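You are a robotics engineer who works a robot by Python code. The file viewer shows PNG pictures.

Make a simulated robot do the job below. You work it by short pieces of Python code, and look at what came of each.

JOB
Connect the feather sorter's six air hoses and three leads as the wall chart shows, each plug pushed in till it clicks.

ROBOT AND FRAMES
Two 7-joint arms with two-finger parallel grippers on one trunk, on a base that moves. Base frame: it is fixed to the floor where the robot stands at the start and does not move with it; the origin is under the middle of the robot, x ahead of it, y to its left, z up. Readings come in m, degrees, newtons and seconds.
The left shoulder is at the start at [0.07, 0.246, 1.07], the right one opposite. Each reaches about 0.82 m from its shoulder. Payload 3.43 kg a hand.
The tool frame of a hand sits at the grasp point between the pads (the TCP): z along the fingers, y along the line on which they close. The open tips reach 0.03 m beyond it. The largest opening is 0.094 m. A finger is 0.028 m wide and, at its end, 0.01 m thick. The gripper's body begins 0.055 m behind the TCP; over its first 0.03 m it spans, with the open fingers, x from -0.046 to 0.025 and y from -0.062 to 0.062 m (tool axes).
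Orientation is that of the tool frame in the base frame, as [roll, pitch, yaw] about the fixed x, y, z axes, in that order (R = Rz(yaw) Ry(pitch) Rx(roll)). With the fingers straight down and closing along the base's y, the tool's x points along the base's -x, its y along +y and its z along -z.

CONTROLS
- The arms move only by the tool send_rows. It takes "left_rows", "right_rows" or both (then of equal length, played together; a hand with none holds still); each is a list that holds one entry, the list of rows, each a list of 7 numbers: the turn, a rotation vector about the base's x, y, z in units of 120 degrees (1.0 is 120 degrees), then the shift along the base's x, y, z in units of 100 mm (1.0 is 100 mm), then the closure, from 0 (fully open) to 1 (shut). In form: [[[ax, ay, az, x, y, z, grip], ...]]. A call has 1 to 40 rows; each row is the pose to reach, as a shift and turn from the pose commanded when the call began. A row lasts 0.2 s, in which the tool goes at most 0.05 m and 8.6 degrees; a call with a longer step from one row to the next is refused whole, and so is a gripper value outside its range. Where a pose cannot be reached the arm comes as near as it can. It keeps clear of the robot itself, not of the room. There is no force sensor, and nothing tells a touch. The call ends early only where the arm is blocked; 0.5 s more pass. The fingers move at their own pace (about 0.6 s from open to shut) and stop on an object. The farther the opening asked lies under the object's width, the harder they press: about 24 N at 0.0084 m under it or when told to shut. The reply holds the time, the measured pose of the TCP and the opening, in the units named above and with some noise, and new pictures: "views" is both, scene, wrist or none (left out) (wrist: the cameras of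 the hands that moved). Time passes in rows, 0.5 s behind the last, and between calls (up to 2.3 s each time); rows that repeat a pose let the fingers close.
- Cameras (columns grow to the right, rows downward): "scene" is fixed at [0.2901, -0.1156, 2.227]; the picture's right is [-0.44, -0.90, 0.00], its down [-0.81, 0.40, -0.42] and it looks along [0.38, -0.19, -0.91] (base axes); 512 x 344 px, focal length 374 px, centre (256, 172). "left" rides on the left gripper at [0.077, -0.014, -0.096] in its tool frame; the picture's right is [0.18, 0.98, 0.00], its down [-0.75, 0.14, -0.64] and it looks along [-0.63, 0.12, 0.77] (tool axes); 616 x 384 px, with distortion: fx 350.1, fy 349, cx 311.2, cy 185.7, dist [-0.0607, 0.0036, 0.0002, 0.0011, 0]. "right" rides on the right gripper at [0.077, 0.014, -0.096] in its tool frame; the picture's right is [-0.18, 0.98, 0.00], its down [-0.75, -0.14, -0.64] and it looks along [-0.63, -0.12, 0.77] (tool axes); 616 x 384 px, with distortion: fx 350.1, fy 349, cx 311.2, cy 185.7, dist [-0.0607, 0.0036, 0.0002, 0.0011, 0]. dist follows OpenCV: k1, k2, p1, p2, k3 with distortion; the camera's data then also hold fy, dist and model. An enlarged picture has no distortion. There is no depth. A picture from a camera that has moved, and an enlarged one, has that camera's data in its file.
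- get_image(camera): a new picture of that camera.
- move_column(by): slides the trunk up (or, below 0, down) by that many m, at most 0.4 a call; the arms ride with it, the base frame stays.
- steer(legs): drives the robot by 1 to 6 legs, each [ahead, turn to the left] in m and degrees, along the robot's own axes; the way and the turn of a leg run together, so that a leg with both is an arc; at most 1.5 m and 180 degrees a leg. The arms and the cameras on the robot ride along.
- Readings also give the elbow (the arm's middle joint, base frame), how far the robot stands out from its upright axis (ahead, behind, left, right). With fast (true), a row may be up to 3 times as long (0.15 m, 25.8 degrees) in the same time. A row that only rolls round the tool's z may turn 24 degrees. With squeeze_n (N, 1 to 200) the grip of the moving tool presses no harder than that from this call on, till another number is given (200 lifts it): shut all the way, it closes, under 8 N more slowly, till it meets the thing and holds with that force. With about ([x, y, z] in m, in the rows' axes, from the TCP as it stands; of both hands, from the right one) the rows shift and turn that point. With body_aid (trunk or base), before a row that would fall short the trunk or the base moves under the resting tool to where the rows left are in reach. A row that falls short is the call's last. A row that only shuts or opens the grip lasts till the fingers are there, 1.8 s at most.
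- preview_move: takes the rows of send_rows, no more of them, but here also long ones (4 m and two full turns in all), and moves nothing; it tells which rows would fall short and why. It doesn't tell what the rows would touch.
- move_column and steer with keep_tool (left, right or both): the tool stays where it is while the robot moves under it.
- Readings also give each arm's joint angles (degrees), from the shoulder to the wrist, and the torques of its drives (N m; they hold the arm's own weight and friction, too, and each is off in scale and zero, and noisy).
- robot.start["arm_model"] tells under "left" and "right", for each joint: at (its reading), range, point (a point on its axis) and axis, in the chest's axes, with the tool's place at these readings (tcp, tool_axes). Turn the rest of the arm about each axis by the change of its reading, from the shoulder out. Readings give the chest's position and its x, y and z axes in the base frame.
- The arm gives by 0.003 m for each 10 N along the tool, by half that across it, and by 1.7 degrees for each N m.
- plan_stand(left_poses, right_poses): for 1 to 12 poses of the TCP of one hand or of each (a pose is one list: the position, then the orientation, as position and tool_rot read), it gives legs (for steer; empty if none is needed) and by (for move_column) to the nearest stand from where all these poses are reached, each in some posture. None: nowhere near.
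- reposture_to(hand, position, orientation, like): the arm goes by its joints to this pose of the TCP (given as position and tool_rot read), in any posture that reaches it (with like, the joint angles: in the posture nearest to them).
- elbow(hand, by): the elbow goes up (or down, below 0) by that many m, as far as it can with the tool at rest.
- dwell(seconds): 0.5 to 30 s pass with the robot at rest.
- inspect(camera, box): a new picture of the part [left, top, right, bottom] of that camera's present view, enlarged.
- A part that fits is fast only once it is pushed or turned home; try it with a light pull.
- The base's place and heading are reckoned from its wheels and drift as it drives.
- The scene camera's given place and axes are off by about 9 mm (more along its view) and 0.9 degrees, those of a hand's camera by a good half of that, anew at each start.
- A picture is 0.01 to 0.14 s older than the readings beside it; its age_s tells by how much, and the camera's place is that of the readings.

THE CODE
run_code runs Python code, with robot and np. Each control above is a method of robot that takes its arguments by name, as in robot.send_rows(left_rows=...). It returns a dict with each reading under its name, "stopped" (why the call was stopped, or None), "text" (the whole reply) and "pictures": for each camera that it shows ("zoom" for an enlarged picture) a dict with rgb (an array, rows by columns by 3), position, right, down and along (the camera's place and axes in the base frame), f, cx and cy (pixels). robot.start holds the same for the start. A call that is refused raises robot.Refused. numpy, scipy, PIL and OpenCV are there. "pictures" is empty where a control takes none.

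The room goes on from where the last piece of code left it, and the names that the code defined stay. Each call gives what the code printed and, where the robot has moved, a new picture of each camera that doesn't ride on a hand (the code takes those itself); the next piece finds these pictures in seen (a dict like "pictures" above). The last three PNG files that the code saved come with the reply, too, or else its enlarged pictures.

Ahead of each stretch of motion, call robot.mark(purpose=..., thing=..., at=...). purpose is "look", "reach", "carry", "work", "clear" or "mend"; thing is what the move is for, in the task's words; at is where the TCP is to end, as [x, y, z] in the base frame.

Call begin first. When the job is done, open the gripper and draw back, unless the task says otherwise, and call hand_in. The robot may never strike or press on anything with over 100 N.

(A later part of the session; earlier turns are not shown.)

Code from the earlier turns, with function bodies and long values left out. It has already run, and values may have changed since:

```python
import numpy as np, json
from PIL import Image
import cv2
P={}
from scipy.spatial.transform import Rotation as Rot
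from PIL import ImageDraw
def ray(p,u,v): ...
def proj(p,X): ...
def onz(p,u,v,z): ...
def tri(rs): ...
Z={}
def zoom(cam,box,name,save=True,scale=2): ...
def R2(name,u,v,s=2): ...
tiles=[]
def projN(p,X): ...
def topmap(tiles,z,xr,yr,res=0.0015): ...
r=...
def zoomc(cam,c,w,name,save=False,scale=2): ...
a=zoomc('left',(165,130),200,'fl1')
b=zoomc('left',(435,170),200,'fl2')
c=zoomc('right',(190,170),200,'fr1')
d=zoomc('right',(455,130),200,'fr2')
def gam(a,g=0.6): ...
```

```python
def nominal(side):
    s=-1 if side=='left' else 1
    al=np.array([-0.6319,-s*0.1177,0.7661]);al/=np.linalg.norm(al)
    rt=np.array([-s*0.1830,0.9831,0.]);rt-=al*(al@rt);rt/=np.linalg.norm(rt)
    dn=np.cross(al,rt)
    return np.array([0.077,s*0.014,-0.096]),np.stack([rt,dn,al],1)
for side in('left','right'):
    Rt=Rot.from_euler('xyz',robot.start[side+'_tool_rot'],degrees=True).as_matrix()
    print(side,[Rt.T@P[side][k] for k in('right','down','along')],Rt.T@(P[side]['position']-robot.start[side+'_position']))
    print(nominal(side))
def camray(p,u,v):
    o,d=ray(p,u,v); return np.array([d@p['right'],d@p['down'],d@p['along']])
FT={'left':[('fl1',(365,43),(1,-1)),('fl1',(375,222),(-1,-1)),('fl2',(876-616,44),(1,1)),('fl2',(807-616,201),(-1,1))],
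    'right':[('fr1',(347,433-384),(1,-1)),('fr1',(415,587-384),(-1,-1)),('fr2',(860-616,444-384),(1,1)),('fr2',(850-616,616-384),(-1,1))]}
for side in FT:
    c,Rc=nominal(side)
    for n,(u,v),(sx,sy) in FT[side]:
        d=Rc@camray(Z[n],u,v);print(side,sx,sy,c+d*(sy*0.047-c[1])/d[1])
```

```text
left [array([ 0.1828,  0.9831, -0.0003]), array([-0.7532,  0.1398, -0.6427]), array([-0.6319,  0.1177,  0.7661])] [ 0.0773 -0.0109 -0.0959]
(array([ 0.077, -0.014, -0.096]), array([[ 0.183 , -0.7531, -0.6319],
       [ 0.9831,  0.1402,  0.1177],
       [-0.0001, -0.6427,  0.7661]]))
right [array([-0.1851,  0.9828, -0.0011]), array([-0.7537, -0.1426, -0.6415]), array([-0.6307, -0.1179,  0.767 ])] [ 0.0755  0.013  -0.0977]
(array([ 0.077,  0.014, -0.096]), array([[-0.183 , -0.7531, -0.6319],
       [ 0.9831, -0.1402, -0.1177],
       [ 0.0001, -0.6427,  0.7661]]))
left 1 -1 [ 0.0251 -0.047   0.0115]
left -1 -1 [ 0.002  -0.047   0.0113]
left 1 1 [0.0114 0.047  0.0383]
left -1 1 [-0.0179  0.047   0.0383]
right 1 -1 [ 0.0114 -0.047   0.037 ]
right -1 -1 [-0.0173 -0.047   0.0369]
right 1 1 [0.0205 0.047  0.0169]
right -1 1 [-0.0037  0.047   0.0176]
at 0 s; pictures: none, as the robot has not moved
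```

```python
from scipy.optimize import least_squares
from scipy import ndimage as ndi
OBS=[]   # (view id, point name, unit ray in camera axes, sigma rad)
VIEWS={} # id -> dict(cam, stand, T(pos,R of tool as read))
def camR(p):
    M=np.stack([p['right'],p['down'],p['along']],1);U,_,Vt=np.linalg.svd(M);return U@Vt
def toolpose_from_pic(side,p):
    c,Rc=nominal(side);Rt=camR(p)@Rc.T
    return np.array(p['position'])-Rt@c,Rt
def addview(vid,cam,p,stand):
    if cam=='scene': VIEWS[vid]=dict(cam=cam,stand=None,pos=np.array(p['position']),R=camR(p))
    else:
        t,Rt=toolpose_from_pic(cam,p);VIEWS[vid]=dict(cam=cam,stand=stand,pos=t,R=Rt)
def crays(p,u,v):
    fy=p.get('fy',p['f'])
    if p.get('dist') is not None and np.any(p.get('dist')):
        K=np.array([[p['f'],0,p['cx']],[0,fy,p['cy']],[0,0,1.]])
        x,y=cv2.undistortPoints(np.array([[[u,v]]],float),K,np.array(p['dist'],float))[0,0]
    else: x,y=(u-p['cx'])/p['f'],(v-p['cy'])/fy
    return np.array([x,y])
addview('S','scene',P['scene'],None);addview('L0','left',P['left'],0);addview('R0','right',P['right'],0)
def blob(p,u,v,rad=14):
    g=p['rgb'].astype(float).mean(2);u0,v0=int(round(u)),int(round(v))
    x0,y0=max(u0-rad,0),max(v0-rad,0);s=g[y0:v0+rad+1,x0:u0+rad+1]
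    bg=np.median(s);sm=ndi.gaussian_filter(s,0.8);mn=sm.min()
    lab,n=ndi.label(sm<(bg+mn)/2)
    cs=ndi.center_of_mass(np.ones_like(s),lab,range(1,n+1))
    i=int(np.argmin([np.hypot(c[1]+x0-u,c[0]+y0-v) for c in cs]))+1
    m=ndi.binary_dilation(lab==i,iterations=2)
    w=np.clip((bg-s)/(bg-mn),0,1)*m;w=np.clip((w-0.2)/0.6,0,1)
    cy,cx=ndi.center_of_mass(w);return np.array([cx+x0,cy+y0]),w.sum()
SS={'Fu':('zs1',226,355),'Cu':('zs1',513,302),'Lu':('zs1',794,250),'Cl':('zs1',373,464),'Ll':('zs1',585,424),'Fl':('zs1',795,384),
 'A':('zs3',261,359),'B':('zs3',536,309),'C':('zs3',808,259),'1':('zs3',362,507),'2':('zs3',617,459),'3':('zs3',871,412),
 'D':('zs4',186,399),'E':('zs4',454,350),'F':('zs4',719,300),'4':('zs4',230,556),'5':('zs4',478,509),'6':('zs4',726,463)}
for k,(n,u,v) in SS.items():
    c,a=blob(Z[n],u/2,v/2,rad=14 if k[0]=='C' and len(k)==2 else 10);OBS.append(('S',k,crays(Z[n],*c),0.5/2000));print(k,c*2,round(a,1))
LS={'Cl':(760,506),'Ll':(699,486),'Fl':(637,467),'1':(498,421),'2':(422,396),'3':(344,370),'6':(85,283),'B':(395,484),'C':(303,457)}
RS={'6':(605,509),'5':(682,513)}
for cam,vid,D in(('left','L0',LS),('right','R0',RS)):
    for k,(u,v) in D.items():
        p=zoomc(cam,(u/2,v/2),104,'tmp');xy=crays(P[cam],u/2-.25,v/2-.25)
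        c,a=blob(p,xy[0]*p['f']+p['cx'],xy[1]*p['f']+p['cy'],rad=24);OBS.append((vid,k,crays(p,*c),0.5/2000));print(cam,k,c,xy*p['f']+[p['cx'],p['cy']],round(a,1))
# card corners
CC={'k1':((0.612,-0.458),None,(478,263)),'k2':((0.758,-0.498),(None),(478,391)),'k3':((0.572,-0.355),None,(586,203)),'k4':((0.773,0.097),(627,224),None),'k5':((0.915,0.058),(567,333),None),
    'k6':((0.925,-0.034),(476,310),None),'k7':((0.80,-0.425),(66,147),(568,403)),'k8':((0.645,-0.04),(492,53),None),'k9':((0.915,-0.243),None,(746,462))}
ims=[]
for k,(xy,l,r) in CC.items():
    row=[]
    for cam,uv in(('scene',proj(P['scene'],[*xy,0.735])*2),('left',l),('right',r)):
        if uv is None: row.append(np.zeros((130,130,3),np.uint8));continue
        p=zoomc(cam,(uv[0]/2,uv[1]/2),104 if cam!='scene' else 86,k+cam)
        q=crays(P[cam],uv[0]/2,uv[1]/2)*p['f']+[p['cx'],p['cy']];q=np.round(q).astype(int);Z[k+cam]['q']=q
        row.append(np.array(Image.fromarray(p['rgb']).crop((q[0]-65,q[1]-65,q[0]+65,q[1]+65))))
    ims.append(np.vstack(row))
Image.fromarray(np.hstack(ims)).save('cc.png')
```

```text
Fu [224.4877 354.0899] 39.3
Cu [510.3512 301.1442] 64.8
Lu [793.3779 248.8135] 13.4
Cl [371.9124 462.8052] 62.3
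Ll [583.9274 422.9932] 14.1
Fl [794.2655 383.2818] 34.9
A [260.0159 359.0664] 44.1
B [535.0653 308.1265] 45.1
C [807.6448 257.7523] 40.5
1 [361.3038 506.6336] 38.9
2 [616.7035 458.8042] 38.6
3 [869.8975 411.1901] 36.6
D [185.5364 398.5025] 39.4
E [453.1873 349.5662] 39.8
F [718.3695 299.9847] 42.0
4 [228.6062 555.2719] 36.4
5 [477.6924 508.4642] 38.0
6 [724.7195 461.8295] 36.5
left Cl [302.9564 187.8073] [304.0069 186.4382] 316.0
left Ll [305.6243 190.3949] [302.3721 186.5809] 78.4
left Fl [308.7157 189.3365] [309.4166 190.0057] 221.2
left 1 [309.6606 191.1231] [308.8094 189.9393] 196.5
left 2 [312.5556 188.9171] [309.4944 187.2976] 212.0
left 3 [310.1903 189.0636] [310.5963 188.1259] 225.1
left 6 [258.104  194.0602] [259.1608 193.9018] 257.6
left B [307.4871 186.9291] [307.4096 185.9479] 298.9
left C [310.3812 188.915 ] [308.6409 188.564 ] 320.4
right 6 [310.69   189.8249] [310.0983 189.4902] 221.2
right 5 [307.8848 190.3941] [305.5543 189.4878] 215.6
at 0 s; pictures: cc.png
```

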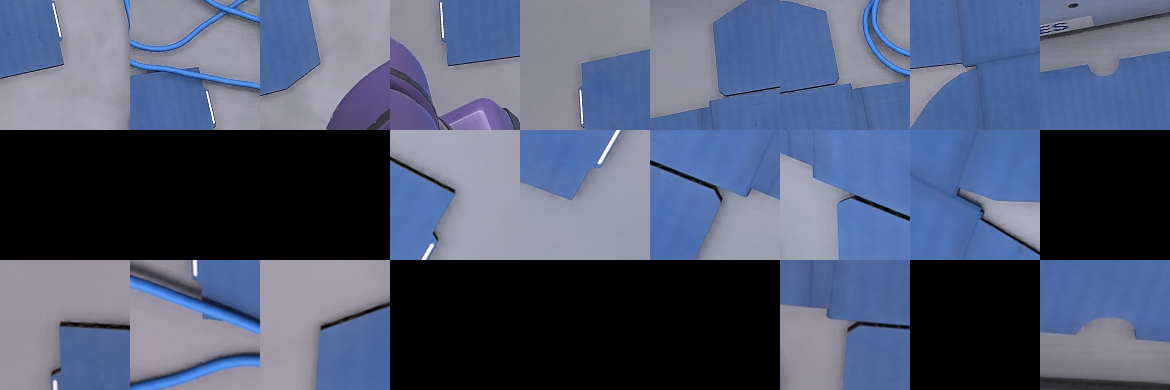

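```python
pk={'k1':{'scene':(64,65),'right':(61,66)},'k2':{'scene':(67,67),'right':(73,59)},'k3':{'scene':(59,64),'right':(61,69)},'k4':{'scene':(58,64),'left':(64,62)},
'k5':{'scene':(62,63),'left':(51,70)},'k6':{'scene':(68,88),'left':(72,73)},'k7':{'scene':(58,77),'left':(57,73),'right':(68,71)},'k9':{'scene':(48,65),'right':(95,78)},'k9b':{'scene':(79,59),'right':(39,75)}}
VID={'scene':'S','left':'L0','right':'R0'}
for k,D in pk.items():
    for cam,(u,v) in D.items():
        p=Z[k[:2]+cam];OBS.append((VID[cam],k,crays(p,p['q'][0]-65+u,p['q'][1]-65+v),2/2000))
FOBS=[(side,sx,sy,0.047,crays(Z[n],u,v)) for side in FT for n,(u,v),(sx,sy) in FT[side]]
ROW={**{k:'v' for k in '123456'},**{k:'u' for k in list('ABCDEF')+['Fu','Cu','Lu']},**{k:'c' for k in['Cl','Ll','Fl']}}
PAR={};PRI={}
def par(n,v,s=None):
    if n not in PAR:
        PAR[n]=np.atleast_1d(np.array(v,float)).copy();PRI[n]=(PAR[n].copy(),None if s is None else np.broadcast_to(np.array(s,float),PAR[n].shape))
par('cam_scene',np.zeros(6),[.006]*3+[.01]*3)
for s in('left','right'):par('cam_'+s,np.zeros(6),[.0035]*3+[.006]*3)
par('fing',[0.014,0.03],[0.002,0.002]);par('phi',np.radians(-14));par('dz_v',[0.98,0.78]);par('dz_u',[0.98,0.9]);par('dz_c',[0.98,0.78]);par('zc',0.73)
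def nt(Q=None):
    ph=(Q or PAR)['phi'][0];return np.array([np.cos(ph),np.sin(ph),0]),np.array([-np.sin(ph),np.cos(ph),0])
for k in ROW:
    o=[o for o in OBS if o[0]=='S' and o[1]==k][0];d=VIEWS['S']['R']@np.r_[o[2],1];n_,t_=nt();X=VIEWS['S']['pos']+d*(0.98-n_@VIEWS['S']['pos'])/(n_@d);par('s_'+k,X@t_)
for k in pk: par('p_'+k,CC[k[:2]][0])
def point(k,Q):
    if k in ROW:
        n,t=nt(Q);d,z=Q['dz_'+ROW[k]];return n*d+t*Q['s_'+k][0]+[0,0,z]
    v=Q['p_'+k]
    return np.r_[v,Q['zc']] if len(v)==2 else v
def rv(v): return Rot.from_rotvec(v).as_matrix()
def camtool(side,Q=None):
    Q=Q or PAR;c,Rc=nominal(side);e=Q['cam_'+side];return c+e[:3],Rc@rv(e[3:])
def viewpose(vid,Q=None):
    Q=Q or PAR;V=VIEWS[vid]
    if V['cam']=='scene': e=Q['cam_scene'];return V['pos']+e[:3],V['R']@rv(e[3:])
    e=Q['v_'+vid];t=V['pos']+e[:3];Rt=rv(e[3:])@V['R']
    if V['stand']:
        s=Q[f"st_{V['stand']}"];Rs=rv(s[3:]);o=np.array([0.8,0,0.8]);t=o+Rs@(t-o)+s[:3];Rt=Rs@Rt
    c,Rc=camtool(V['cam'],Q);return t+Rt@c,Rt@Rc
def BA(verbose=True):
    for vid,V in VIEWS.items():
        if V['cam']!='scene': par('v_'+vid,np.zeros(6),[.001]*3+[.003]*3)
    keys=list(PAR);sz=np.cumsum([0]+[len(PAR[k]) for k in keys])
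    def un(x): return {k:x[sz[i]:sz[i+1]] for i,k in enumerate(keys)}
    def res(x):
        Q=un(x);vp={v:viewpose(v,Q) for v in VIEWS};out=[];pt={}
        for vid,k,xy,s in OBS:
            if k not in pt: pt[k]=point(k,Q)
            c,Rc=vp[vid];d=Rc.T@(pt[k]-c);out.append((d[:2]/d[2]-xy)/s)
        ct={s:camtool(s,Q) for s in('left','right')}
        for side,sx,sy,h,xy in FOBS:
            c,Rc=ct[side];d=Rc.T@(np.array([sx*Q['fing'][0],sy*h,Q['fing'][1]])-c);out.append((d[:2]/d[2]-xy)/0.003)
        for k in keys:
            if PRI[k][1] is not None: out.append((Q[k]-PRI[k][0])/PRI[k][1])
        return np.concatenate(out)
    s=least_squares(res,np.concatenate([PAR[k] for k in keys]),x_scale=1e-3,loss='soft_l1',f_scale=2.0)
    PAR.update({k:v.copy() for k,v in un(s.x).items()})
    C=np.linalg.pinv(s.jac.T@s.jac);SD=un(np.sqrt(np.abs(np.diag(C))))
    if verbose:
        r=s.fun[:2*len(OBS)].reshape(-1,2);print('rms',np.sqrt((r**2).mean()),'worst',[(OBS[i][:2],r[i].round(1)) for i in np.argsort(-np.abs(r).max(1))[:4]])
        print('finger res',s.fun[2*len(OBS):2*len(OBS)+2*len(FOBS)].round(1))
    return SD
SD=BA()
for k in PAR: print(k,PAR[k],SD[k])
print(np.degrees(PAR['phi']))
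```

```text
rms 0.23185233708584665 worst [(('S', 'k6'), array([-0.1,  1. ])), (('S', 'k1'), array([-0.7, -0.5])), (('S', 'k3'), array([-0.3, -0.6])), (('R0', 'k7'), array([-0.2,  0.5]))]
finger res [ 0.   0.3 -0.1  0.3  0.2 -0.2 -0.1 -0.6  0.3  0.3 -0.1 -0.4 -0.3 -0.4  0.1  0.6]
cam_scene [ 0.     -0.001  -0.0033 -0.0084 -0.0055  0.0022] [0.0053 0.0043 0.0052 0.004  0.0031 0.0035]
cam_left [-0.0032  0.0045  0.0019 -0.004   0.0035 -0.0044] [0.0007 0.0006 0.0017 0.0044 0.0037 0.0029]
cam_right [-0.0012 -0.0026 -0.0001 -0.0024 -0.0041 -0.0062] [0.0007 0.0007 0.0017 0.0044 0.0041 0.0031]
fing [0.0134 0.0291] [0.0002 0.0016]
phi [-0.2582] [0.0039]
dz_v [0.9479 0.8168] [0.0039 0.0048]
dz_u [0.948  0.9343] [0.0037 0.0039]
dz_c [0.948 0.817] [0.0039 0.0048]
zc [0.7696] [0.005]
s_1 [0.2655] [0.0035]
s_2 [0.184] [0.0033]
s_3 [0.1025] [0.0032]
s_4 [0.0211] [0.0033]
s_5 [-0.0606] [0.0035]
s_6 [-0.1421] [0.0037]
s_A [0.2655] [0.0033]
s_B [0.1839] [0.0031]
s_C [0.1024] [0.003]
s_D [0.0209] [0.0031]
s_E [-0.0606] [0.0032]
s_F [-0.1421] [0.0035]
s_Fu [0.5916] [0.0047]
s_Cu [0.4897] [0.0041]
s_Lu [0.3878] [0.0037]
s_Cl [0.5917] [0.0049]
s_Ll [0.5102] [0.0045]
s_Fl [0.4287] [0.004]
p_k1 [ 0.5973 -0.4348] [0.0024 0.0028]
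p_k2 [ 0.7356 -0.4755] [0.0033 0.0033]
p_k3 [ 0.5604 -0.3327] [0.0021 0.0021]
p_k4 [0.7555 0.1081] [0.003 0.002]
p_k5 [0.8941 0.0678] [0.0038 0.0022]
p_k6 [ 0.8829 -0.0194] [0.0038 0.0019]
p_k7 [ 0.7723 -0.3953] [0.0033 0.0028]
p_k9 [ 0.8958 -0.2166] [0.004  0.0023]
p_k9b [ 0.8904 -0.237 ] [0.004  0.0024]
v_L0 [ 0.0003  0.0002 -0.0001  0.0005 -0.0009  0.0001] [0.001  0.001  0.001  0.0027 0.0029 0.0027]
v_R0 [-0.0003 -0.0001  0.0002 -0.0018  0.      0.0005] [0.001  0.001  0.001  0.0029 0.0028 0.0027]
[-14.7919]
at 0 s; pictures: none, as the robot has not moved
```

```python
def fixscene(p):
    c,R=viewpose('S');q=dict(p);q.update(position=c,right=R[:,0],down=R[:,1],along=R[:,2]);return q
def B2W(d,s,z=0):
    n,t=nt();return n*d+t*s+np.array([0,0,z])
def W2B(X):
    n,t=nt();return np.array([X@n,X@t,X[2]])
def bmap(z,dr,sr,res=0.001,tiles=None,name='top.png',grid=0.1):
    if tiles is None:
        ps=fixscene(P['scene']);uv=np.array([proj(ps,B2W(d,s,z)) for d in dr for s in sr])
        u0,v0=np.clip(uv.min(0),0,None);u1,v1=np.minimum(uv.max(0),[512,344]);tiles=[]
        w=100 if res<0.0012 else 140;h=int(w*344/512)
        for y0 in np.arange(v0-1,v1,h-3):
            for x0 in np.arange(u0-1,u1,w-3):
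                xa=int(min(max(x0,0),512-w));ya=int(min(max(y0,0),344-h))
                tiles.append(zoom('scene',[xa,ya,xa+w,ya+h],'tmp',save=False))
    ds=np.arange(dr[1],dr[0],-res);ss=np.arange(sr[1],sr[0],-res);D,S=np.meshgrid(ds,ss,indexing='ij');n,t=nt()
    X=D[...,None]*n+S[...,None]*t+np.array([0,0,z]);out=np.zeros(X.shape,np.uint8)
    for p in tiles:
        p=fixscene(p);u,v,zz=projN(p,X);h,w=p['rgb'].shape[:2];m=(u>1)&(v>1)&(u<w-2)&(v<h-2)&(zz>0)
        if m.any():
            im=cv2.remap(p['rgb'],u.astype(np.float32),v.astype(np.float32),cv2.INTER_LINEAR);out[m]=im[m]
    im=Image.fromarray(out);d=ImageDraw.Draw(im)
    for x in np.arange(np.ceil(dr[0]/grid)*grid,dr[1],grid):
        d.text((2,(dr[1]-x)/res-5),f'{x:.2f}',fill='yellow')
        for y in np.arange(np.ceil(sr[0]/grid)*grid,sr[1],grid):
            a,b=(sr[1]-y)/res,(dr[1]-x)/res;d.ellipse([a-1,b-1,a+1,b+1],fill='yellow')
    for y in np.arange(np.ceil(sr[0]/grid)*grid,sr[1],grid): d.text(((sr[1]-y)/res-12,2),f'{y:.2f}',fill='yellow')
    if name: im.save(name)
    return im
bmap(0.77,(0.2,1.25),(-1.45,0.8),0.0015,tiles=tiles)
ps=fixscene(P['scene'])
def S2B(name,u,v,z=None,d=None):
    o,r=ray(fixscene(Z[name]),u/2,v/2);n,t=nt()
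    return W2B(o+r*((z-o[2])/r[2] if z is not None else (d-o@n)/(r@n)))
print('upper bar top left',S2B('zs1',32,328,d=0.948),'bottom',S2B('zs1',143,404,d=0.948))
print('upper bar right',S2B('zs4',931,188,d=0.948),S2B('zs4',928,300,d=0.948))
print('valve block',S2B('zs3',165,478,d=0.948),S2B('zs3',245,582,d=0.948),S2B('zs4',873,485,d=0.948))
print('ctrl',S2B('zs1',202,445,d=0.948),S2B('zs1',308,517,d=0.948))
```

```text
upper bar top left [0.948  0.6345 0.982 ] bottom [0.948  0.6346 0.9058]
upper bar right [ 0.948  -0.2068  0.9818] [ 0.948  -0.2076  0.9078]
valve block [0.948  0.3138 0.8646] [0.948  0.3141 0.775 ] [ 0.948  -0.1919  0.7764]
ctrl [0.948  0.6348 0.8615] [0.948  0.6346 0.7768]
at 0 s; pictures: top.png
```

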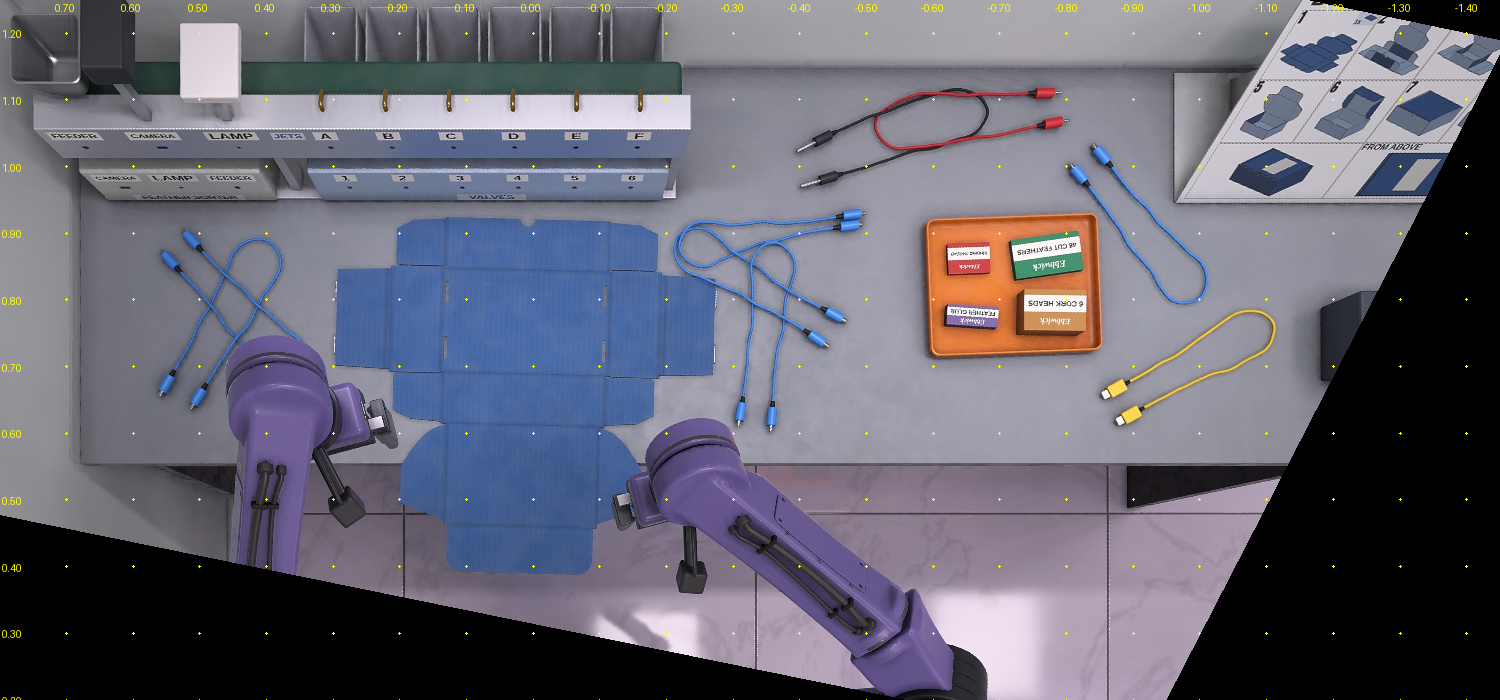

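```python
AM=robot.start['arm_model']
def rotax(a,th):
    K=np.array([[0,-a[2],a[1]],[a[2],0,-a[0]],[-a[1],a[0],0]]);return np.eye(3)+np.sin(th)*K+(1-np.cos(th))*K@K
def FK(side,q):
    m=AM[side];R=np.eye(3);t=np.zeros(3);pts=[];ax=[]
    for i in range(7):
        a=np.array(m['axis'][i]);a=a/np.linalg.norm(a);p=np.array(m['point'][i])
        pts.append(R@p+t);ax.append(R@a)
        Ri=rotax(a,np.radians(q[i]-m['at'][i]));t=R@(p-Ri@p)+t;R=R@Ri
    return R@np.array(m['tcp'])+t,R@np.array(m['tool_axes']).T,np.array(pts),np.array(ax)
def IK(side,pos,R,q0,it=80,qref=None):
    q=np.array(q0,float);rg=np.array(AM[side]['range'])
    for i in range(it):
        p,Rq,pts,ax=FK(side,q);e=np.r_[pos-p,0.3*Rot.from_matrix(R@Rq.T).as_rotvec()]
        if np.linalg.norm(e)<1e-4: break
        J=np.vstack([np.cross(ax,p-pts).T,0.3*ax.T]);dq=np.degrees(J.T@np.linalg.solve(J@J.T+1e-4*np.eye(6),e))
        q=np.clip(q+dq*min(1,15/np.abs(dq).max()),rg[:,0],rg[:,1])
    return q,np.linalg.norm(e)
for s in('left','right'):
    p,R,pts,ax=FK(s,AM[s]['at']);print(s,np.linalg.norm(pts[3]-pts[1]),np.linalg.norm(pts[5]-pts[3]),np.linalg.norm(p-pts[5]))
    for q4 in(2,20,40,60):
        q=np.array(AM[s]['at']);q[3]=q4;p,R,pts,ax=FK(s,q);print(q4,np.linalg.norm(pts[5]-pts[1]).round(3),end='; ')
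def Rtool(yaw,th=25):
    # yaw: direction of the pin (rad, base frame); fingers lean towards it by th from straight down
    th=np.radians(th);f=np.array([np.cos(yaw),np.sin(yaw),0]);u=np.array([0,0,1.])
    z=f*np.sin(th)-u*np.cos(th);x=-f*np.cos(th)-u*np.sin(th);return np.stack([x,np.cross(z,x),z],1)
# plug dimensions
def fixpic(p,vid):
    c,R=viewpose(vid);q=dict(p);q.update(position=c,right=R[:,0],down=R[:,1],along=R[:,2]);return q
zc=0.775
for nm,pts in [('R3a',[(330,558),(332,584),(338,658),(340,688),(312,588),(353,584)])]:
    print([S2B('zs2',u,v,z=zc) for u,v in pts])
print([S2B('zs2',u,v,z=zc) for u,v in [(541,143),(570,150),(643,170),(667,176),(600,140),(588,175)]])
print('black',[S2B('zs6',u,v,z=zc) for u,v in [(230,448),(210,457),(153,482),(93,514)]])
print('red',[S2B('zs6',u,v,z=zc) for u,v in [(823,187),(842,179),(900,159),(923,151)]])
print('floor',[W2B(onz(ps,u/2,v/2,0)) for u,v in [(926,490),(910,463),(235,628)]])
```

```text
left 0.29106736333708044 0.33574332457995343 0.19000023684195766
2 0.625; 20 0.625; 40 0.607; 60 0.57; right 0.29107638172823297 0.33578187860574016 0.1900002631577125
2 0.625; 20 0.625; 40 0.607; 60 0.57; [array([ 0.6538, -0.3142,  0.775 ]), array([ 0.6447, -0.3125,  0.775 ]), array([ 0.6192, -0.3078,  0.775 ]), array([ 0.6089, -0.3058,  0.775 ]), array([ 0.6448, -0.3053,  0.775 ]), array([ 0.6433, -0.3196,  0.775 ])]
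[array([ 0.7874, -0.4287,  0.775 ]), array([ 0.7827, -0.4383,  0.775 ]), array([ 0.7699, -0.462 ,  0.775 ]), array([ 0.7659, -0.4698,  0.775 ]), array([ 0.7842, -0.45  ,  0.775 ]), array([ 0.7721, -0.4419,  0.775 ])]
black [array([ 0.9872, -0.4634,  0.775 ]), array([ 0.9848, -0.4539,  0.775 ]), array([ 0.9782, -0.4271,  0.775 ]), array([ 0.9687, -0.3983,  0.775 ])]
red [array([ 1.0588, -0.7529,  0.775 ]), array([ 1.061 , -0.7624,  0.775 ]), array([ 1.0655, -0.7908,  0.775 ]), array([ 1.0674, -0.8021,  0.775 ])]
floor [array([ 0.5858, -1.3462,  0.    ]), array([ 0.6729, -1.3338,  0.    ]), array([0.6096, 0.7032, 0.    ])]
at 0 s; pictures: none, as the robot has not moved
```

```python
PH=PAR['phi'][0]
def chestframe(stand,zc=1.07):
    d,s,h=stand;return B2W(d,s,zc),rotax([0,0,1],PH+np.radians(h))
def gpose(d,s,z,al,th=25):
    R=Rtool(PH+np.radians(al),th);return B2W(d,s,z)-0.03*R[:,2],R
def sols(side,stand,zc,pose,n=60,seed=0):
    c,Rc=chestframe(stand,zc);p=Rc.T@(pose[0]-c);R=Rc.T@pose[1];rg=np.array(AM[side]['range']);rng=np.random.default_rng(seed);out=[]
    for i in range(n):
        q,e=IK(side,p,R,rng.uniform(rg[:,0],rg[:,1]))
        if e<2e-4: out.append(q)
    return np.array(out)
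st=(0.27,0.03,0)
for side,nm,a in [('right','R3',(0.632,-0.31,0.775,172)),('right','R2',(0.775,-0.45,0.775,-118)),('right','R1',(0.92,-0.48,0.775,-83)),('right','v5',(0.935,-0.06,0.817,0)),('right','v3',(0.935,0.10,0.817,0)),
                  ('left','L1',(0.88,0.53,0.775,40)),('left','L2',(0.66,0.52,0.775,150)),('left','v1',(0.935,0.265,0.817,0)),('left','C',(0.935,0.10,0.934,0))]:
    S=sols(side,st,1.07,gpose(*a));print(nm,len(S))
    for br in(-1,1):
        if len(S)==0: continue
        s=S[np.sign(S[:,5])==br]
        if len(s): 
            s=s[np.argsort(s[:,2])]
            for q in s[[0,len(s)//2,-1]]: print('   ',q.round(0),FK(side,q)[2][3].round(2))
```

```text
R3 30
    [ -63.  111. -137.  110.  -39. -103. -108.] [ 0.19 -0.51  0.04]
    [132.  -8. -23. 110.  41. -64. 172.] [ 0.3  -0.22  0.17]
    [  27.   65.  147.  110.  -34. -149.  -76.] [ 0.15 -0.5  -0.11]
    [ -55.  115. -147.  110.   83.   98.    8.] [ 0.19 -0.5   0.06]
    [122.  67.  36. 110.  81. 100.   8.] [ 0.19 -0.51  0.05]
    [ 28.  66. 146. 110.  26. 148. -17.] [ 0.15 -0.5  -0.11]
R2 29
    [ -64.  130. -146.   82.  -55.  -93.  169.] [ 0.26 -0.46  0.07]
    [110. -14. -44.  82.  45. -59. 102.] [ 0.35 -0.2   0.08]
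    [124.  36.  13.  82. -43. -77. 159.] [ 0.28 -0.41  0.11]
    [ -64.  130. -146.   82.   68.   93.  -66.] [ 0.26 -0.46  0.06]
    [115.  50.  35.  82.  68.  94. -67.] [ 0.26 -0.46  0.06]
    [  49.   55.  133.   82.   -9.  144. -106.] [ 0.22 -0.47 -0.11]
R1 32
    [  60.    4. -146.   44.  164. -103.   88.] [ 0.33 -0.28 -0.12]
    [103.  27.  21.  44. -39. -71. 110.] [ 0.33 -0.37  0.03]
    [  61.   32.  145.   44. -123. -110.  115.] [ 0.3  -0.38 -0.1 ]
    [  60.    4. -147.   44.  -79.  103. -156.] [ 0.33 -0.28 -0.12]
    [  98.   33.   42.   44.   79.   78. -109.] [ 0.32 -0.39  0.02]
    [  60.   31.  147.   44.  -17.  111. -137.] [ 0.31 -0.38 -0.11]
v5 21
    [124.  -5.  20.  76. -33. -35.  55.] [ 0.32 -0.21  0.14]
    [ 93.  23.  77.  76. -85. -77.  81.] [ 0.35 -0.33  0.01]
    [  57.   14.  130.   76. -112. -108.   76.] [ 0.32 -0.3  -0.14]
    [ 127.  -17.    7.   76.  164.   30. -162.] [ 0.31 -0.16  0.14]
    [  89.   24.   83.   76.   47.   80. -145.] [ 0.35 -0.34 -0.01]
    [  59.   16.  128.   76.    1.  107. -172.] [ 0.32 -0.3  -0.13]
v3 20
    [110. -22.  30.  47. -31. -55.  68.] [ 0.33 -0.13  0.07]
    [ 87.  -7.  84.  47. -86. -83.  83.] [ 0.35 -0.18 -0.02]
    [  66.  -12.  126.   47. -123. -100.   78.] [ 0.33 -0.16 -0.09]
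    [ 110.  -21.   30.   47.  119.   55. -141.] [ 0.33 -0.13  0.07]
    [  85.   -7.   88.   47.   41.   85. -146.] [ 0.35 -0.18 -0.03]
    [  61.  -18.  141.   47.  -22.  103. -172.] [ 0.32 -0.14 -0.11]
L1 31
    [ -63.  125. -147.   80.  -78.  -55.   82.] [0.24 0.47 0.06]
    [122.  10. -21.  80.  16. -22.  19.] [0.32 0.31 0.13]
    [  41.   56.  145.   80. -107.  -96.   80.] [ 0.21  0.48 -0.12]
    [  40.    0. -147.   80.  -59.  108.  149.] [ 0.28  0.26 -0.21]
    [ 124.   44.   15.   80.   91.   43. -125.] [0.26 0.44 0.1 ]
    [  45.   58.  138.   80.   19.   94. -155.] [ 0.21  0.48 -0.11]
L2 33
    [ -55.  108. -147.   98.  -51. -109. -155.] [0.17 0.52 0.04]
    [125.  -0. -33.  98.  24. -56. 134.] [0.32 0.26 0.14]
    [  56.   78.  114.   98.  -53. -134. -142.] [ 0.15  0.52 -0.04]
    [ -55.  108. -147.   98.   58.  109.  -45.] [0.17 0.52 0.04]
    [130.  68.  25.  98.  64. 105. -43.] [0.18 0.51 0.06]
    [ 29.  71. 147.  98.   6. 150. -76.] [ 0.14  0.52 -0.08]
v1 31
    [ -65.  147. -137.   84.  -70.  -51.   61.] [0.31 0.39 0.09]
    [129.   7.   8.  84. -20. -26.  27.] [0.31 0.28 0.16]
    [  55.   35.  133.   84. -104. -102.   64.] [ 0.29  0.39 -0.13]
    [ 125.  -23.  -23.   84. -129.   36.  133.] [0.31 0.14 0.13]
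    [  86.   44.   87.   84.   49.   77. -157.] [ 0.3   0.43 -0.02]
    [ 48.  28. 145.  84.   1. 108. 172.] [ 0.28  0.37 -0.16]
C 26
    [140. -23.   3.  74.  23. -46.  26.] [0.26 0.13 0.18]
    [124.  10.  48.  74. -49. -65.  70.] [0.32 0.28 0.15]
    [  66.    6.  140.   74. -104. -129.   83.] [ 0.34  0.26 -0.1 ]
    [ 139.  -16.   11.   74.  163.   46. -169.] [0.27 0.16 0.19]
    [  81.   17.  114.   74.   19.  112. -168.] [ 0.35  0.31 -0.03]
    [ 63.   1. 147.  74. -28. 133. 163.] [ 0.34  0.24 -0.11]
at 0 s; pictures: none, as the robot has not moved
```

```python
def show(r,keys=('t','stopped','left_position','left_tool_rot','left_grip_width','left_joint angles','right_position','right_tool_rot','right_grip_width','right_joint angles','robot x, y, heading','chest position')):
    print('; '.join(f'{k}={r.get(k)}' for k in keys if k in r))
robot.mark(purpose='reach',thing='air hoses',at=[0.70,-0.13,1.25])
r=robot.steer(legs=[[0.19,-14.8]]);print(r['text']);LAST=r
p=zoom('scene',[120,230,290,344],'b1')
```

```text
t: 2.3
left_position: [0.7098, -0.1078, 1.2513]
left_tool_rot: [-180.0, 0.1, 165.1]
left_grip_width: 0.094
left_joint angles: [143.0, -8.8, 36.8, 30.6, 44.5, -149.3, 89.4]
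left_joint torques: [14.4, 5.57, 2.39, -4.97, -0.23, 0.05, -0.11]
left_elbow: [0.4887, 0.0891, 1.2845]
right_position: [0.4982, -0.3784, 1.1844]
right_tool_rot: [180.0, 0.2, 165.4]
right_grip_width: 0.0943
right_joint angles: [169.7, 48.3, 44.5, 101.7, 5.7, -131.2, 86.5]
right_joint torques: [9.4, -5.7, 6.06, -3.99, 0.08, 0.23, 0.07]
right_elbow: [0.1971, -0.4899, 1.2692]
trunk travel left (down, up): [-0.65, 0.19]
robot x, y, heading: [0.1884, -0.0273, -14.6]
stands out: [0.573, 0.272, 0.309, 0.528]
chest position: [0.1877, -0.0245, 1.0701]
chest axes: [[0.9671, -0.2544, 0.0003], [0.2544, 0.9671, -0.0001], [-0.0003, 0.0002, 1.0]]
at 2 s; pictures: scene, b1.png
```

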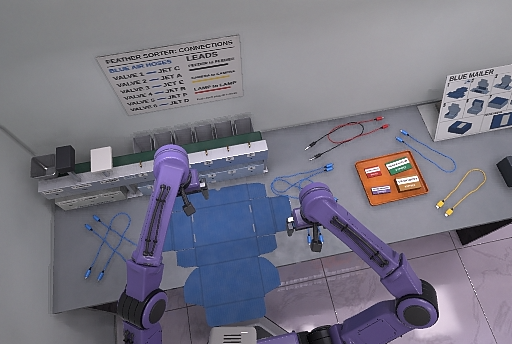

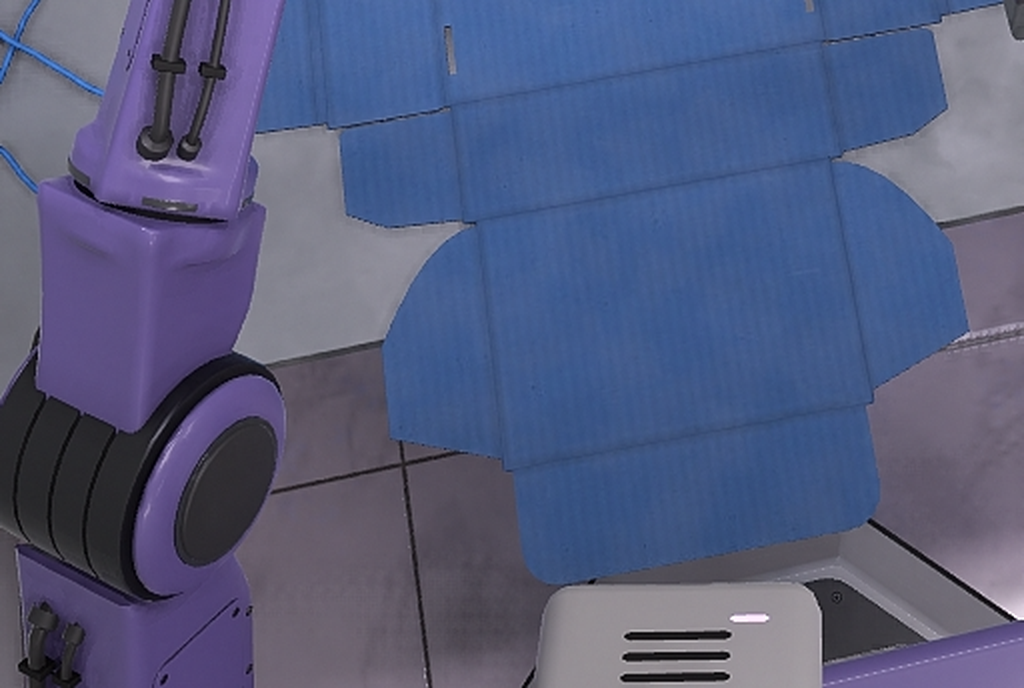

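```python
print('chest front',S2B('b1',1020,621,z=1.13),S2B('b1',830,665,z=1.13),'head',S2B('b1',680,584,z=1.4),'base',S2B('b1',870,522,z=0.25))
bmap(0.772,(0.6,0.96),(0.25,0.65),0.0005,grid=0.05)
def pic(cam):
    return robot.get_image(camera=cam)['pictures'][cam]
pl,pr=pic('left'),pic('right')
Image.fromarray(np.hstack([pl['rgb'][::-1,::-1],pr['rgb'][::-1,::-1]])).save('w.png')
```

```text
chest front [ 0.3169 -0.1249  1.13  ] [ 0.3163 -0.0382  1.13  ] head [0.3494 0.0064 1.4   ] base [ 0.4192 -0.0915  0.25  ]
at 2 s; pictures: top.png, w.png
```

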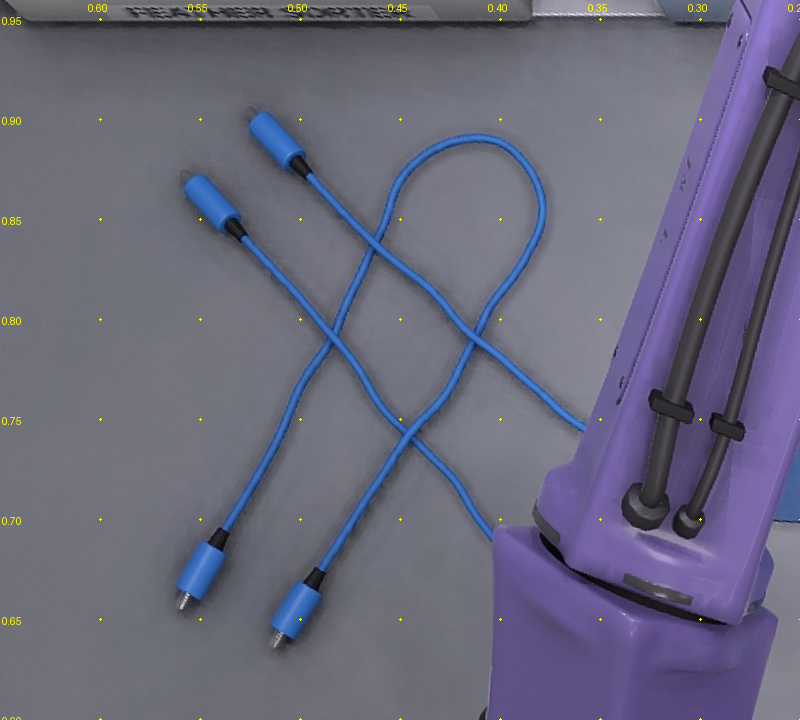

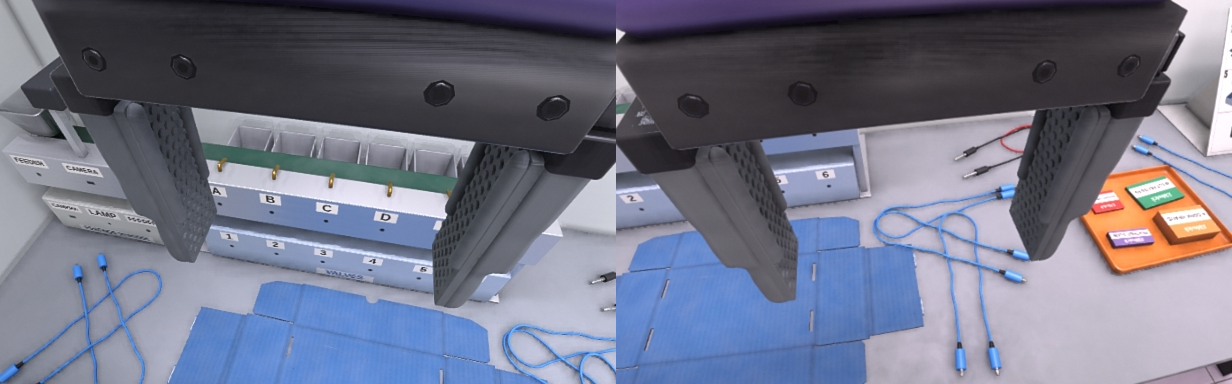

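```python
def campic(p,c,R):
    q=dict(p);q.update(position=c,right=R[:,0],down=R[:,1],along=R[:,2]);return q
HR={k:0.0032 for k in ROW};HR.update(Ll=0.0019,Lu=0.0019,Fl=0.0034,Fu=0.0034)
def holeoutline(k):
    n,t=nt();X=point(k,PAR);a=np.linspace(0,2*np.pi,40,endpoint=False)
    if k in('Cl','Cu'):
        return X+np.array([[1,1],[1,-1],[-1,-1],[-1,1]])@np.stack([t*0.0066,np.array([0,0,0.0026])])
    return X+HR[k]*(np.cos(a)[:,None]*t+np.sin(a)[:,None]*np.array([0,0,1.]))
def findholes(cam,c,R,full,keys=None,tol=0.008,verbose=False):
    out={};fp=campic(full,c,R)
    for k in keys or ROW:
        X=point(k,PAR);dist=np.linalg.norm(X-c)
        dc=R.T@(X-c)
        if dc[2]<0.05 or abs(dc[0]/dc[2])>0.93 or abs(dc[1]/dc[2])>0.58: continue
        uv=proj(fp,X)
        if not(8<uv[0]<608 and 8<uv[1]<376): continue
        w=int(np.clip(350*0.06/dist,104,200))
        p=campic(zoomc(cam,uv,w,'tmp'),c,R);u,v,_=projN(p,holeoutline(k));A=cv2.contourArea(np.stack([u,v],1).astype(np.float32));q=proj(p,X)
        g=p['rgb'].astype(np.float32).mean(2);rad=int(max(np.ptp(u),np.ptp(v))*1.6)|1
        bg=cv2.medianBlur(np.clip(g,0,255).astype(np.uint8),min(rad*1+2 if (rad+2)%2 else rad+3,151)).astype(np.float32)
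        bg=np.maximum(bg,cv2.morphologyEx(cv2.GaussianBlur(g,(0,0),1.5),cv2.MORPH_CLOSE,cv2.getStructuringElement(cv2.MORPH_ELLIPSE,(rad,rad))))
        rel=cv2.GaussianBlur(g,(0,0),0.8)/np.maximum(bg,1);lab,n=ndi.label(rel<0.68);best=None
        for i,sl in enumerate(ndi.find_objects(lab)):
            m=lab==i+1;a=m.sum()
            if not(0.55*A<a<1.6*A) or sl[0].start==0 or sl[1].start==0 or sl[0].stop==g.shape[0] or sl[1].stop==g.shape[1]: continue
            ys,xs=np.nonzero(m);cx,cy=xs.mean(),ys.mean();e=np.hypot(cx-q[0],cy-q[1])*dist/p['f']
            if e>tol: continue
            sc=np.sqrt(a/A);mm=np.zeros(g.shape,np.uint8);cv2.fillPoly(mm,[np.round(np.stack([(u-q[0])*sc+cx,(v-q[1])*sc+cy],1)*16).astype(np.int32)],1,shift=4)
            iou=(m&(mm>0)).sum()/(m|(mm>0)).sum()
            if iou>0.8 and(best is None or e<best[0]): best=(e,m,iou)
        if best is None: continue
        m=best[1];md=ndi.binary_dilation(m,iterations=3);ring=ndi.binary_dilation(md,iterations=3)&~md
        b=np.median(g[ring]);f=np.median(g[m]);wt=np.clip(((b-g)/(b-f)-0.25)/0.5,0,1)*md;cy,cx=ndi.center_of_mass(wt)
        out[k]=crays(p,cx,cy)
        if verbose: print(k,'err mm',round(best[0]*1e3,1),'iou',round(best[2],2),'size',round(np.sqrt(wt.sum()/A),3))
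    return out
STAND=1;par('st_1',np.zeros(6),[.004,.004,.001,.002,.002,.006])
def look(cam,vid,keys=None,verbose=False,tol=0.008):
    p=pic(cam);P[vid]=p;addview(vid,cam,p,STAND);par('v_'+vid,np.zeros(6),[.001]*3+[.003]*3)
    c,R=viewpose(vid);H=findholes(cam,c,R,p,keys,tol,verbose)
    for k,xy in H.items(): OBS.append((vid,k,xy,0.5/2000))
    return H
look('left','L1',verbose=True);look('right','R1',verbose=True)
SD=BA()
for k in['cam_left','cam_right','cam_scene','fing','phi','dz_v','dz_u','dz_c','zc','st_1']: print(k,PAR[k],SD[k])
a=zoomc('scene',(190,190),90,'h1');b=zoomc('scene',(308,215),90,'h2')
Image.fromarray(gam(np.hstack([a['rgb'][:340],b['rgb'][:340]]),0.75)).save('w.png')
```

```text
1 err mm 6.7 iou 0.9 size 1.07
2 err mm 7.3 iou 0.88 size 1.068
3 err mm 8.0 iou 0.88 size 1.066
A err mm 6.4 iou 0.92 size 1.051
B err mm 6.7 iou 0.9 size 1.044
C err mm 7.4 iou 0.91 size 1.033
Fu err mm 6.4 iou 0.9 size 1.155
Cu err mm 6.3 iou 0.9 size 1.076
Cl err mm 6.2 iou 0.89 size 1.112
Fl err mm 6.3 iou 0.88 size 1.162
2 err mm 3.2 iou 0.89 size 1.055
6 err mm 4.1 iou 0.92 size 1.053
rms 0.2395424927390467 worst [(('S', 'k6'), array([-0.1,  1. ])), (('S', 'k3'), array([-0. , -0.7])), (('S', 'k1'), array([-0.6, -0.6])), (('S', 'k4'), array([-0.1,  0.5]))]
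finger res [-0.1  0.3 -0.1  0.4  0.2 -0.2 -0.  -0.6  0.4  0.3  0.  -0.4 -0.3 -0.4  0.   0.7]
cam_left [-0.003   0.0045  0.0018 -0.006   0.0027 -0.0042] [0.0006 0.0005 0.0017 0.0036 0.0031 0.0026]
cam_right [-0.001  -0.0026 -0.0004 -0.0037 -0.0037 -0.0064] [0.0006 0.0005 0.0017 0.0037 0.003  0.0027]
cam_scene [ 0.0011 -0.0004 -0.0075 -0.0085 -0.0048  0.0038] [0.0046 0.0034 0.0044 0.0034 0.0028 0.0031]
fing [0.0134 0.0288] [0.0002 0.0016]
phi [-0.26] [0.0034]
dz_v [0.9448 0.8211] [0.0033 0.0038]
dz_u [0.9449 0.9376] [0.0031 0.0032]
dz_c [0.9448 0.8212] [0.0033 0.0038]
zc [0.7741] [0.0041]
st_1 [ 0.0025  0.0035 -0.0001 -0.0009  0.      0.0048] [0.0017 0.0016 0.0009 0.0017 0.0018 0.003 ]
at 2 s; pictures: w.png
```

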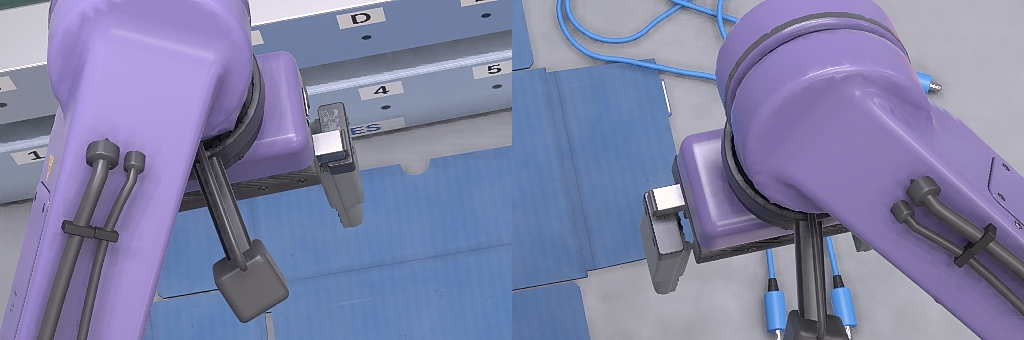

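```python
def eul(e): return Rot.from_euler('xyz',e,degrees=True).as_matrix()
CMD={}
def resync(r,sides=('left','right')):
    for s in sides:
        g=CMD[s][2] if s in CMD else 0.0
        CMD[s]=[np.array(r[s+'_position']),eul(r[s+'_tool_rot']),g]
resync(LAST)
def standT():
    s=PAR[f'st_{STAND}'];Rs=rv(s[3:]);o=np.array([0.8,0,0.8]);return Rs,o+s[:3]-Rs@o
def toodo(p,R):
    Rs,t=standT();return Rs.T@(p-t),Rs.T@R
def totrue(p,R):
    Rs,t=standT();return Rs@p+t,Rs@R
def G(w): return float(np.clip(1-w/0.094,0,1))
def tipz(): return PAR['fing'][1]
def BP(d,s,z,al,th=25):
    "TCP pose (odometry frame) that puts the fingertips' centre at bench place d,s,z with the pin direction al"
    R=Rtool(PAR['phi'][0]+np.radians(al),th);return toodo(B2W(d,s,z)-tipz()*R[:,2],R)
def curB(side):
    p,R=totrue(*CMD[side][:2]);y=R[:,1];al=np.degrees(np.arctan2(-y[0],y[1])-PAR['phi'][0])
    return W2B(p+tipz()*R[:,2]),round((al+180)%360-180,1),round(np.degrees(np.arccos(-R[2,2])),1)
def mkpath(side,wps,smooth=0.7,ease=1.5,wmax=8.2):
    "wps: (pose, grip or None, metres per row). Returns list of (p,R,g), one per row"
    p0,R0,g0=CMD[side];Ps=[p0];Rs=[R0];gs=[g0];T=[0.]
    for pose,g,v in wps:
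        p,R=pose;ang=np.degrees(Rot.from_matrix(R@Rs[-1].T).magnitude())
        T.append(T[-1]+max(np.linalg.norm(p-Ps[-1])/v,ang/wmax,0.05));Ps.append(p);Rs.append(R);gs.append(gs[-1] if g is None else g)
    from scipy.spatial.transform import Slerp
    T=np.array(T);tt=np.linspace(0,T[-1],max(int(T[-1]*20),20)+1);dt=tt[1]
    Pd=np.stack([np.interp(tt,T,np.array(Ps)[:,i]) for i in range(3)],1);qd=Slerp(T,Rot.from_matrix(np.array(Rs)))(np.clip(tt,0,T[-1])).as_quat()
    for i in range(1,len(qd)):
        if qd[i]@qd[i-1]<0: qd[i]*=-1
    X=np.hstack([Pd,qd]);k=min(int(3*smooth/dt),len(X)-1)
    if len(wps)>1 and k>0:
        Xp=np.vstack([2*X[0]-X[k:0:-1],X,2*X[-1]-X[-2:-k-2:-1]]);X=ndi.gaussian_filter1d(Xp,min(smooth/dt,k/3),axis=0,truncate=3)[k:-k]
    e=min(ease,T[-1]);N=int(np.ceil(T[-1]+e));u=np.arange(1,N+1)*(T[-1]+e)/N
    s=np.where(u<e,u*u/(2*e),np.where(u>T[-1],T[-1]-(T[-1]+e-u)**2/(2*e),u-e/2))
    out=[]
    for x in s:
        v=np.array([np.interp(x,tt,X[:,i]) for i in range(7)]);out.append((v[:3],Rot.from_quat(v[3:]).as_matrix(),float(np.interp(x,T,gs))))
    out[-1]=(Ps[-1],Rs[-1],gs[-1]);return out
def torows(side,path):
    p0,R0,_=CMD[side]
    return [[*map(float,Rot.from_matrix(R@R0.T).as_rotvec()/np.radians(120)),*map(float,(p-p0)*10),float(np.clip(g,0,1))] for p,R,g in path]
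def preview(side,path):
    if len(path)>40: path=[path[int(round(i))] for i in np.linspace(0,len(path)-1,40)]
    r=robot.preview_move(**{side+'_rows':[torows(side,path)]});print(len(path),'rows:',r['text']);return r
def run(paths,quiet=False,**kw):
    global LAST
    N=max(len(p) for p in paths.values());paths={s:list(p)+[p[-1]]*(N-len(p)) for s,p in paths.items()}
    for i in range(0,N,40):
        r=robot.send_rows(**{s+'_rows':[torows(s,p[i:i+40])] for s,p in paths.items()},**kw);LAST=r
        if r['stopped']:
            print('STOPPED',r['text']);resync(r,list(paths))
            for s,p in paths.items(): CMD[s][2]=p[i:i+40][-1][2]
            raise RuntimeError('stopped')
        for s,p in paths.items(): CMD[s]=list(p[i:i+40][-1])
    if not quiet:
        for s in paths:
            e=np.array(r[s+'_position'])-CMD[s][0];n,t=nt()
            print(s,'t',r['t'],'tip',*curB(s),'err mm',(W2B(e)*1e3).round(1),np.degrees(Rot.from_matrix(eul(r[s+'_tool_rot'])@CMD[s][1].T).as_rotvec()).round(1),'w',r[s+'_grip_width'],'q',np.round(r[s+'_joint angles']).astype(int),'elb',W2B(np.array(r[s+'_elbow'])).round(2),'chest z',r['chest position'][2])
    return r
def mark(purpose,thing,pose): robot.mark(purpose=purpose,thing=thing,at=[float(x) for x in pose[0]])
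def hold(side,n,g=None): return [(CMD[side][0],CMD[side][1],CMD[side][2] if g is None else g)]*n
bmap(0.779,(0.8,0.95),(0.42,0.62),0.00033,grid=0.025)
pre=BP(0.87,0.495,0.85,38)
path=mkpath('left',[(BP(0.78,0.40,1.0,25,18),G(0.04),0.045),(pre,G(0.032),0.04)]);r=preview('left',path);print(r.keys())
```

```text
16 rows: every row is in reach
dict_keys(['stopped', 'text', 'every row is in reach', 'pictures'])
at 2 s; pictures: scene, top.png
```

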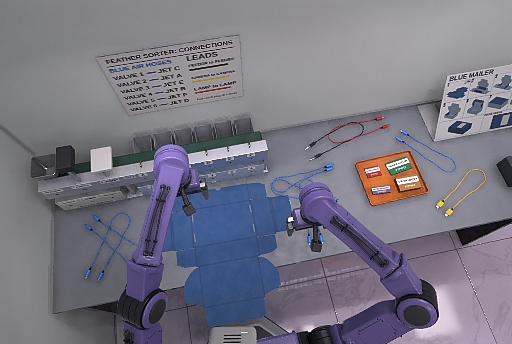

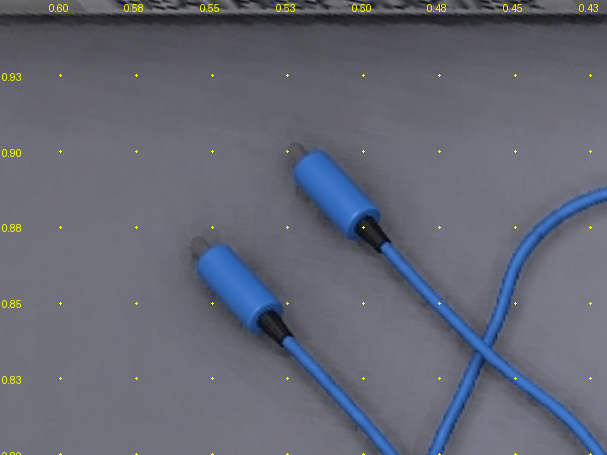

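```python
pre=BP(0.864,0.489,0.838,43)
mark('reach','air hose plug',BP(0.884,0.507,0.779,43))
run({'left':mkpath('left',[(BP(0.78,0.40,1.0,28,18),G(0.04),0.045),(pre,G(0.032),0.04)])})
H=look('left','L2',verbose=True)
def up(p,s=1,g=1.0):
    im=Image.fromarray(gam(p['rgb'],g)[::-1,::-1]);return im.resize((int(im.width*s),int(im.height*s)),Image.LANCZOS)
def side_by(ims,name='w.png'):
    W=sum(i.width for i in ims);Hh=max(i.height for i in ims);o=Image.new('RGB',(W,Hh));x=0
    for i in ims:o.paste(i,(x,0));x+=i.width
    o.save(name)
c,R=viewpose('L2');uv=proj(campic(P['L2'],c,R),B2W(0.886,0.509,0.779));p=zoomc('left',uv,130,'pl')
side_by([up(P['L2']),up(p)])
```

```text
left t 6.5 tip [0.864 0.489 0.838] 43.0 25.0 err mm [ 0.4  0.2 -1.7] [-0.2  0.1  0. ] w 0.0321 q [122  21   3  64 -27 -46  62] elb [0.5  0.37 1.19] chest z 1.0704
Cl err mm 5.5 iou 0.92 size 1.107
at 7 s; pictures: scene, w.png
```

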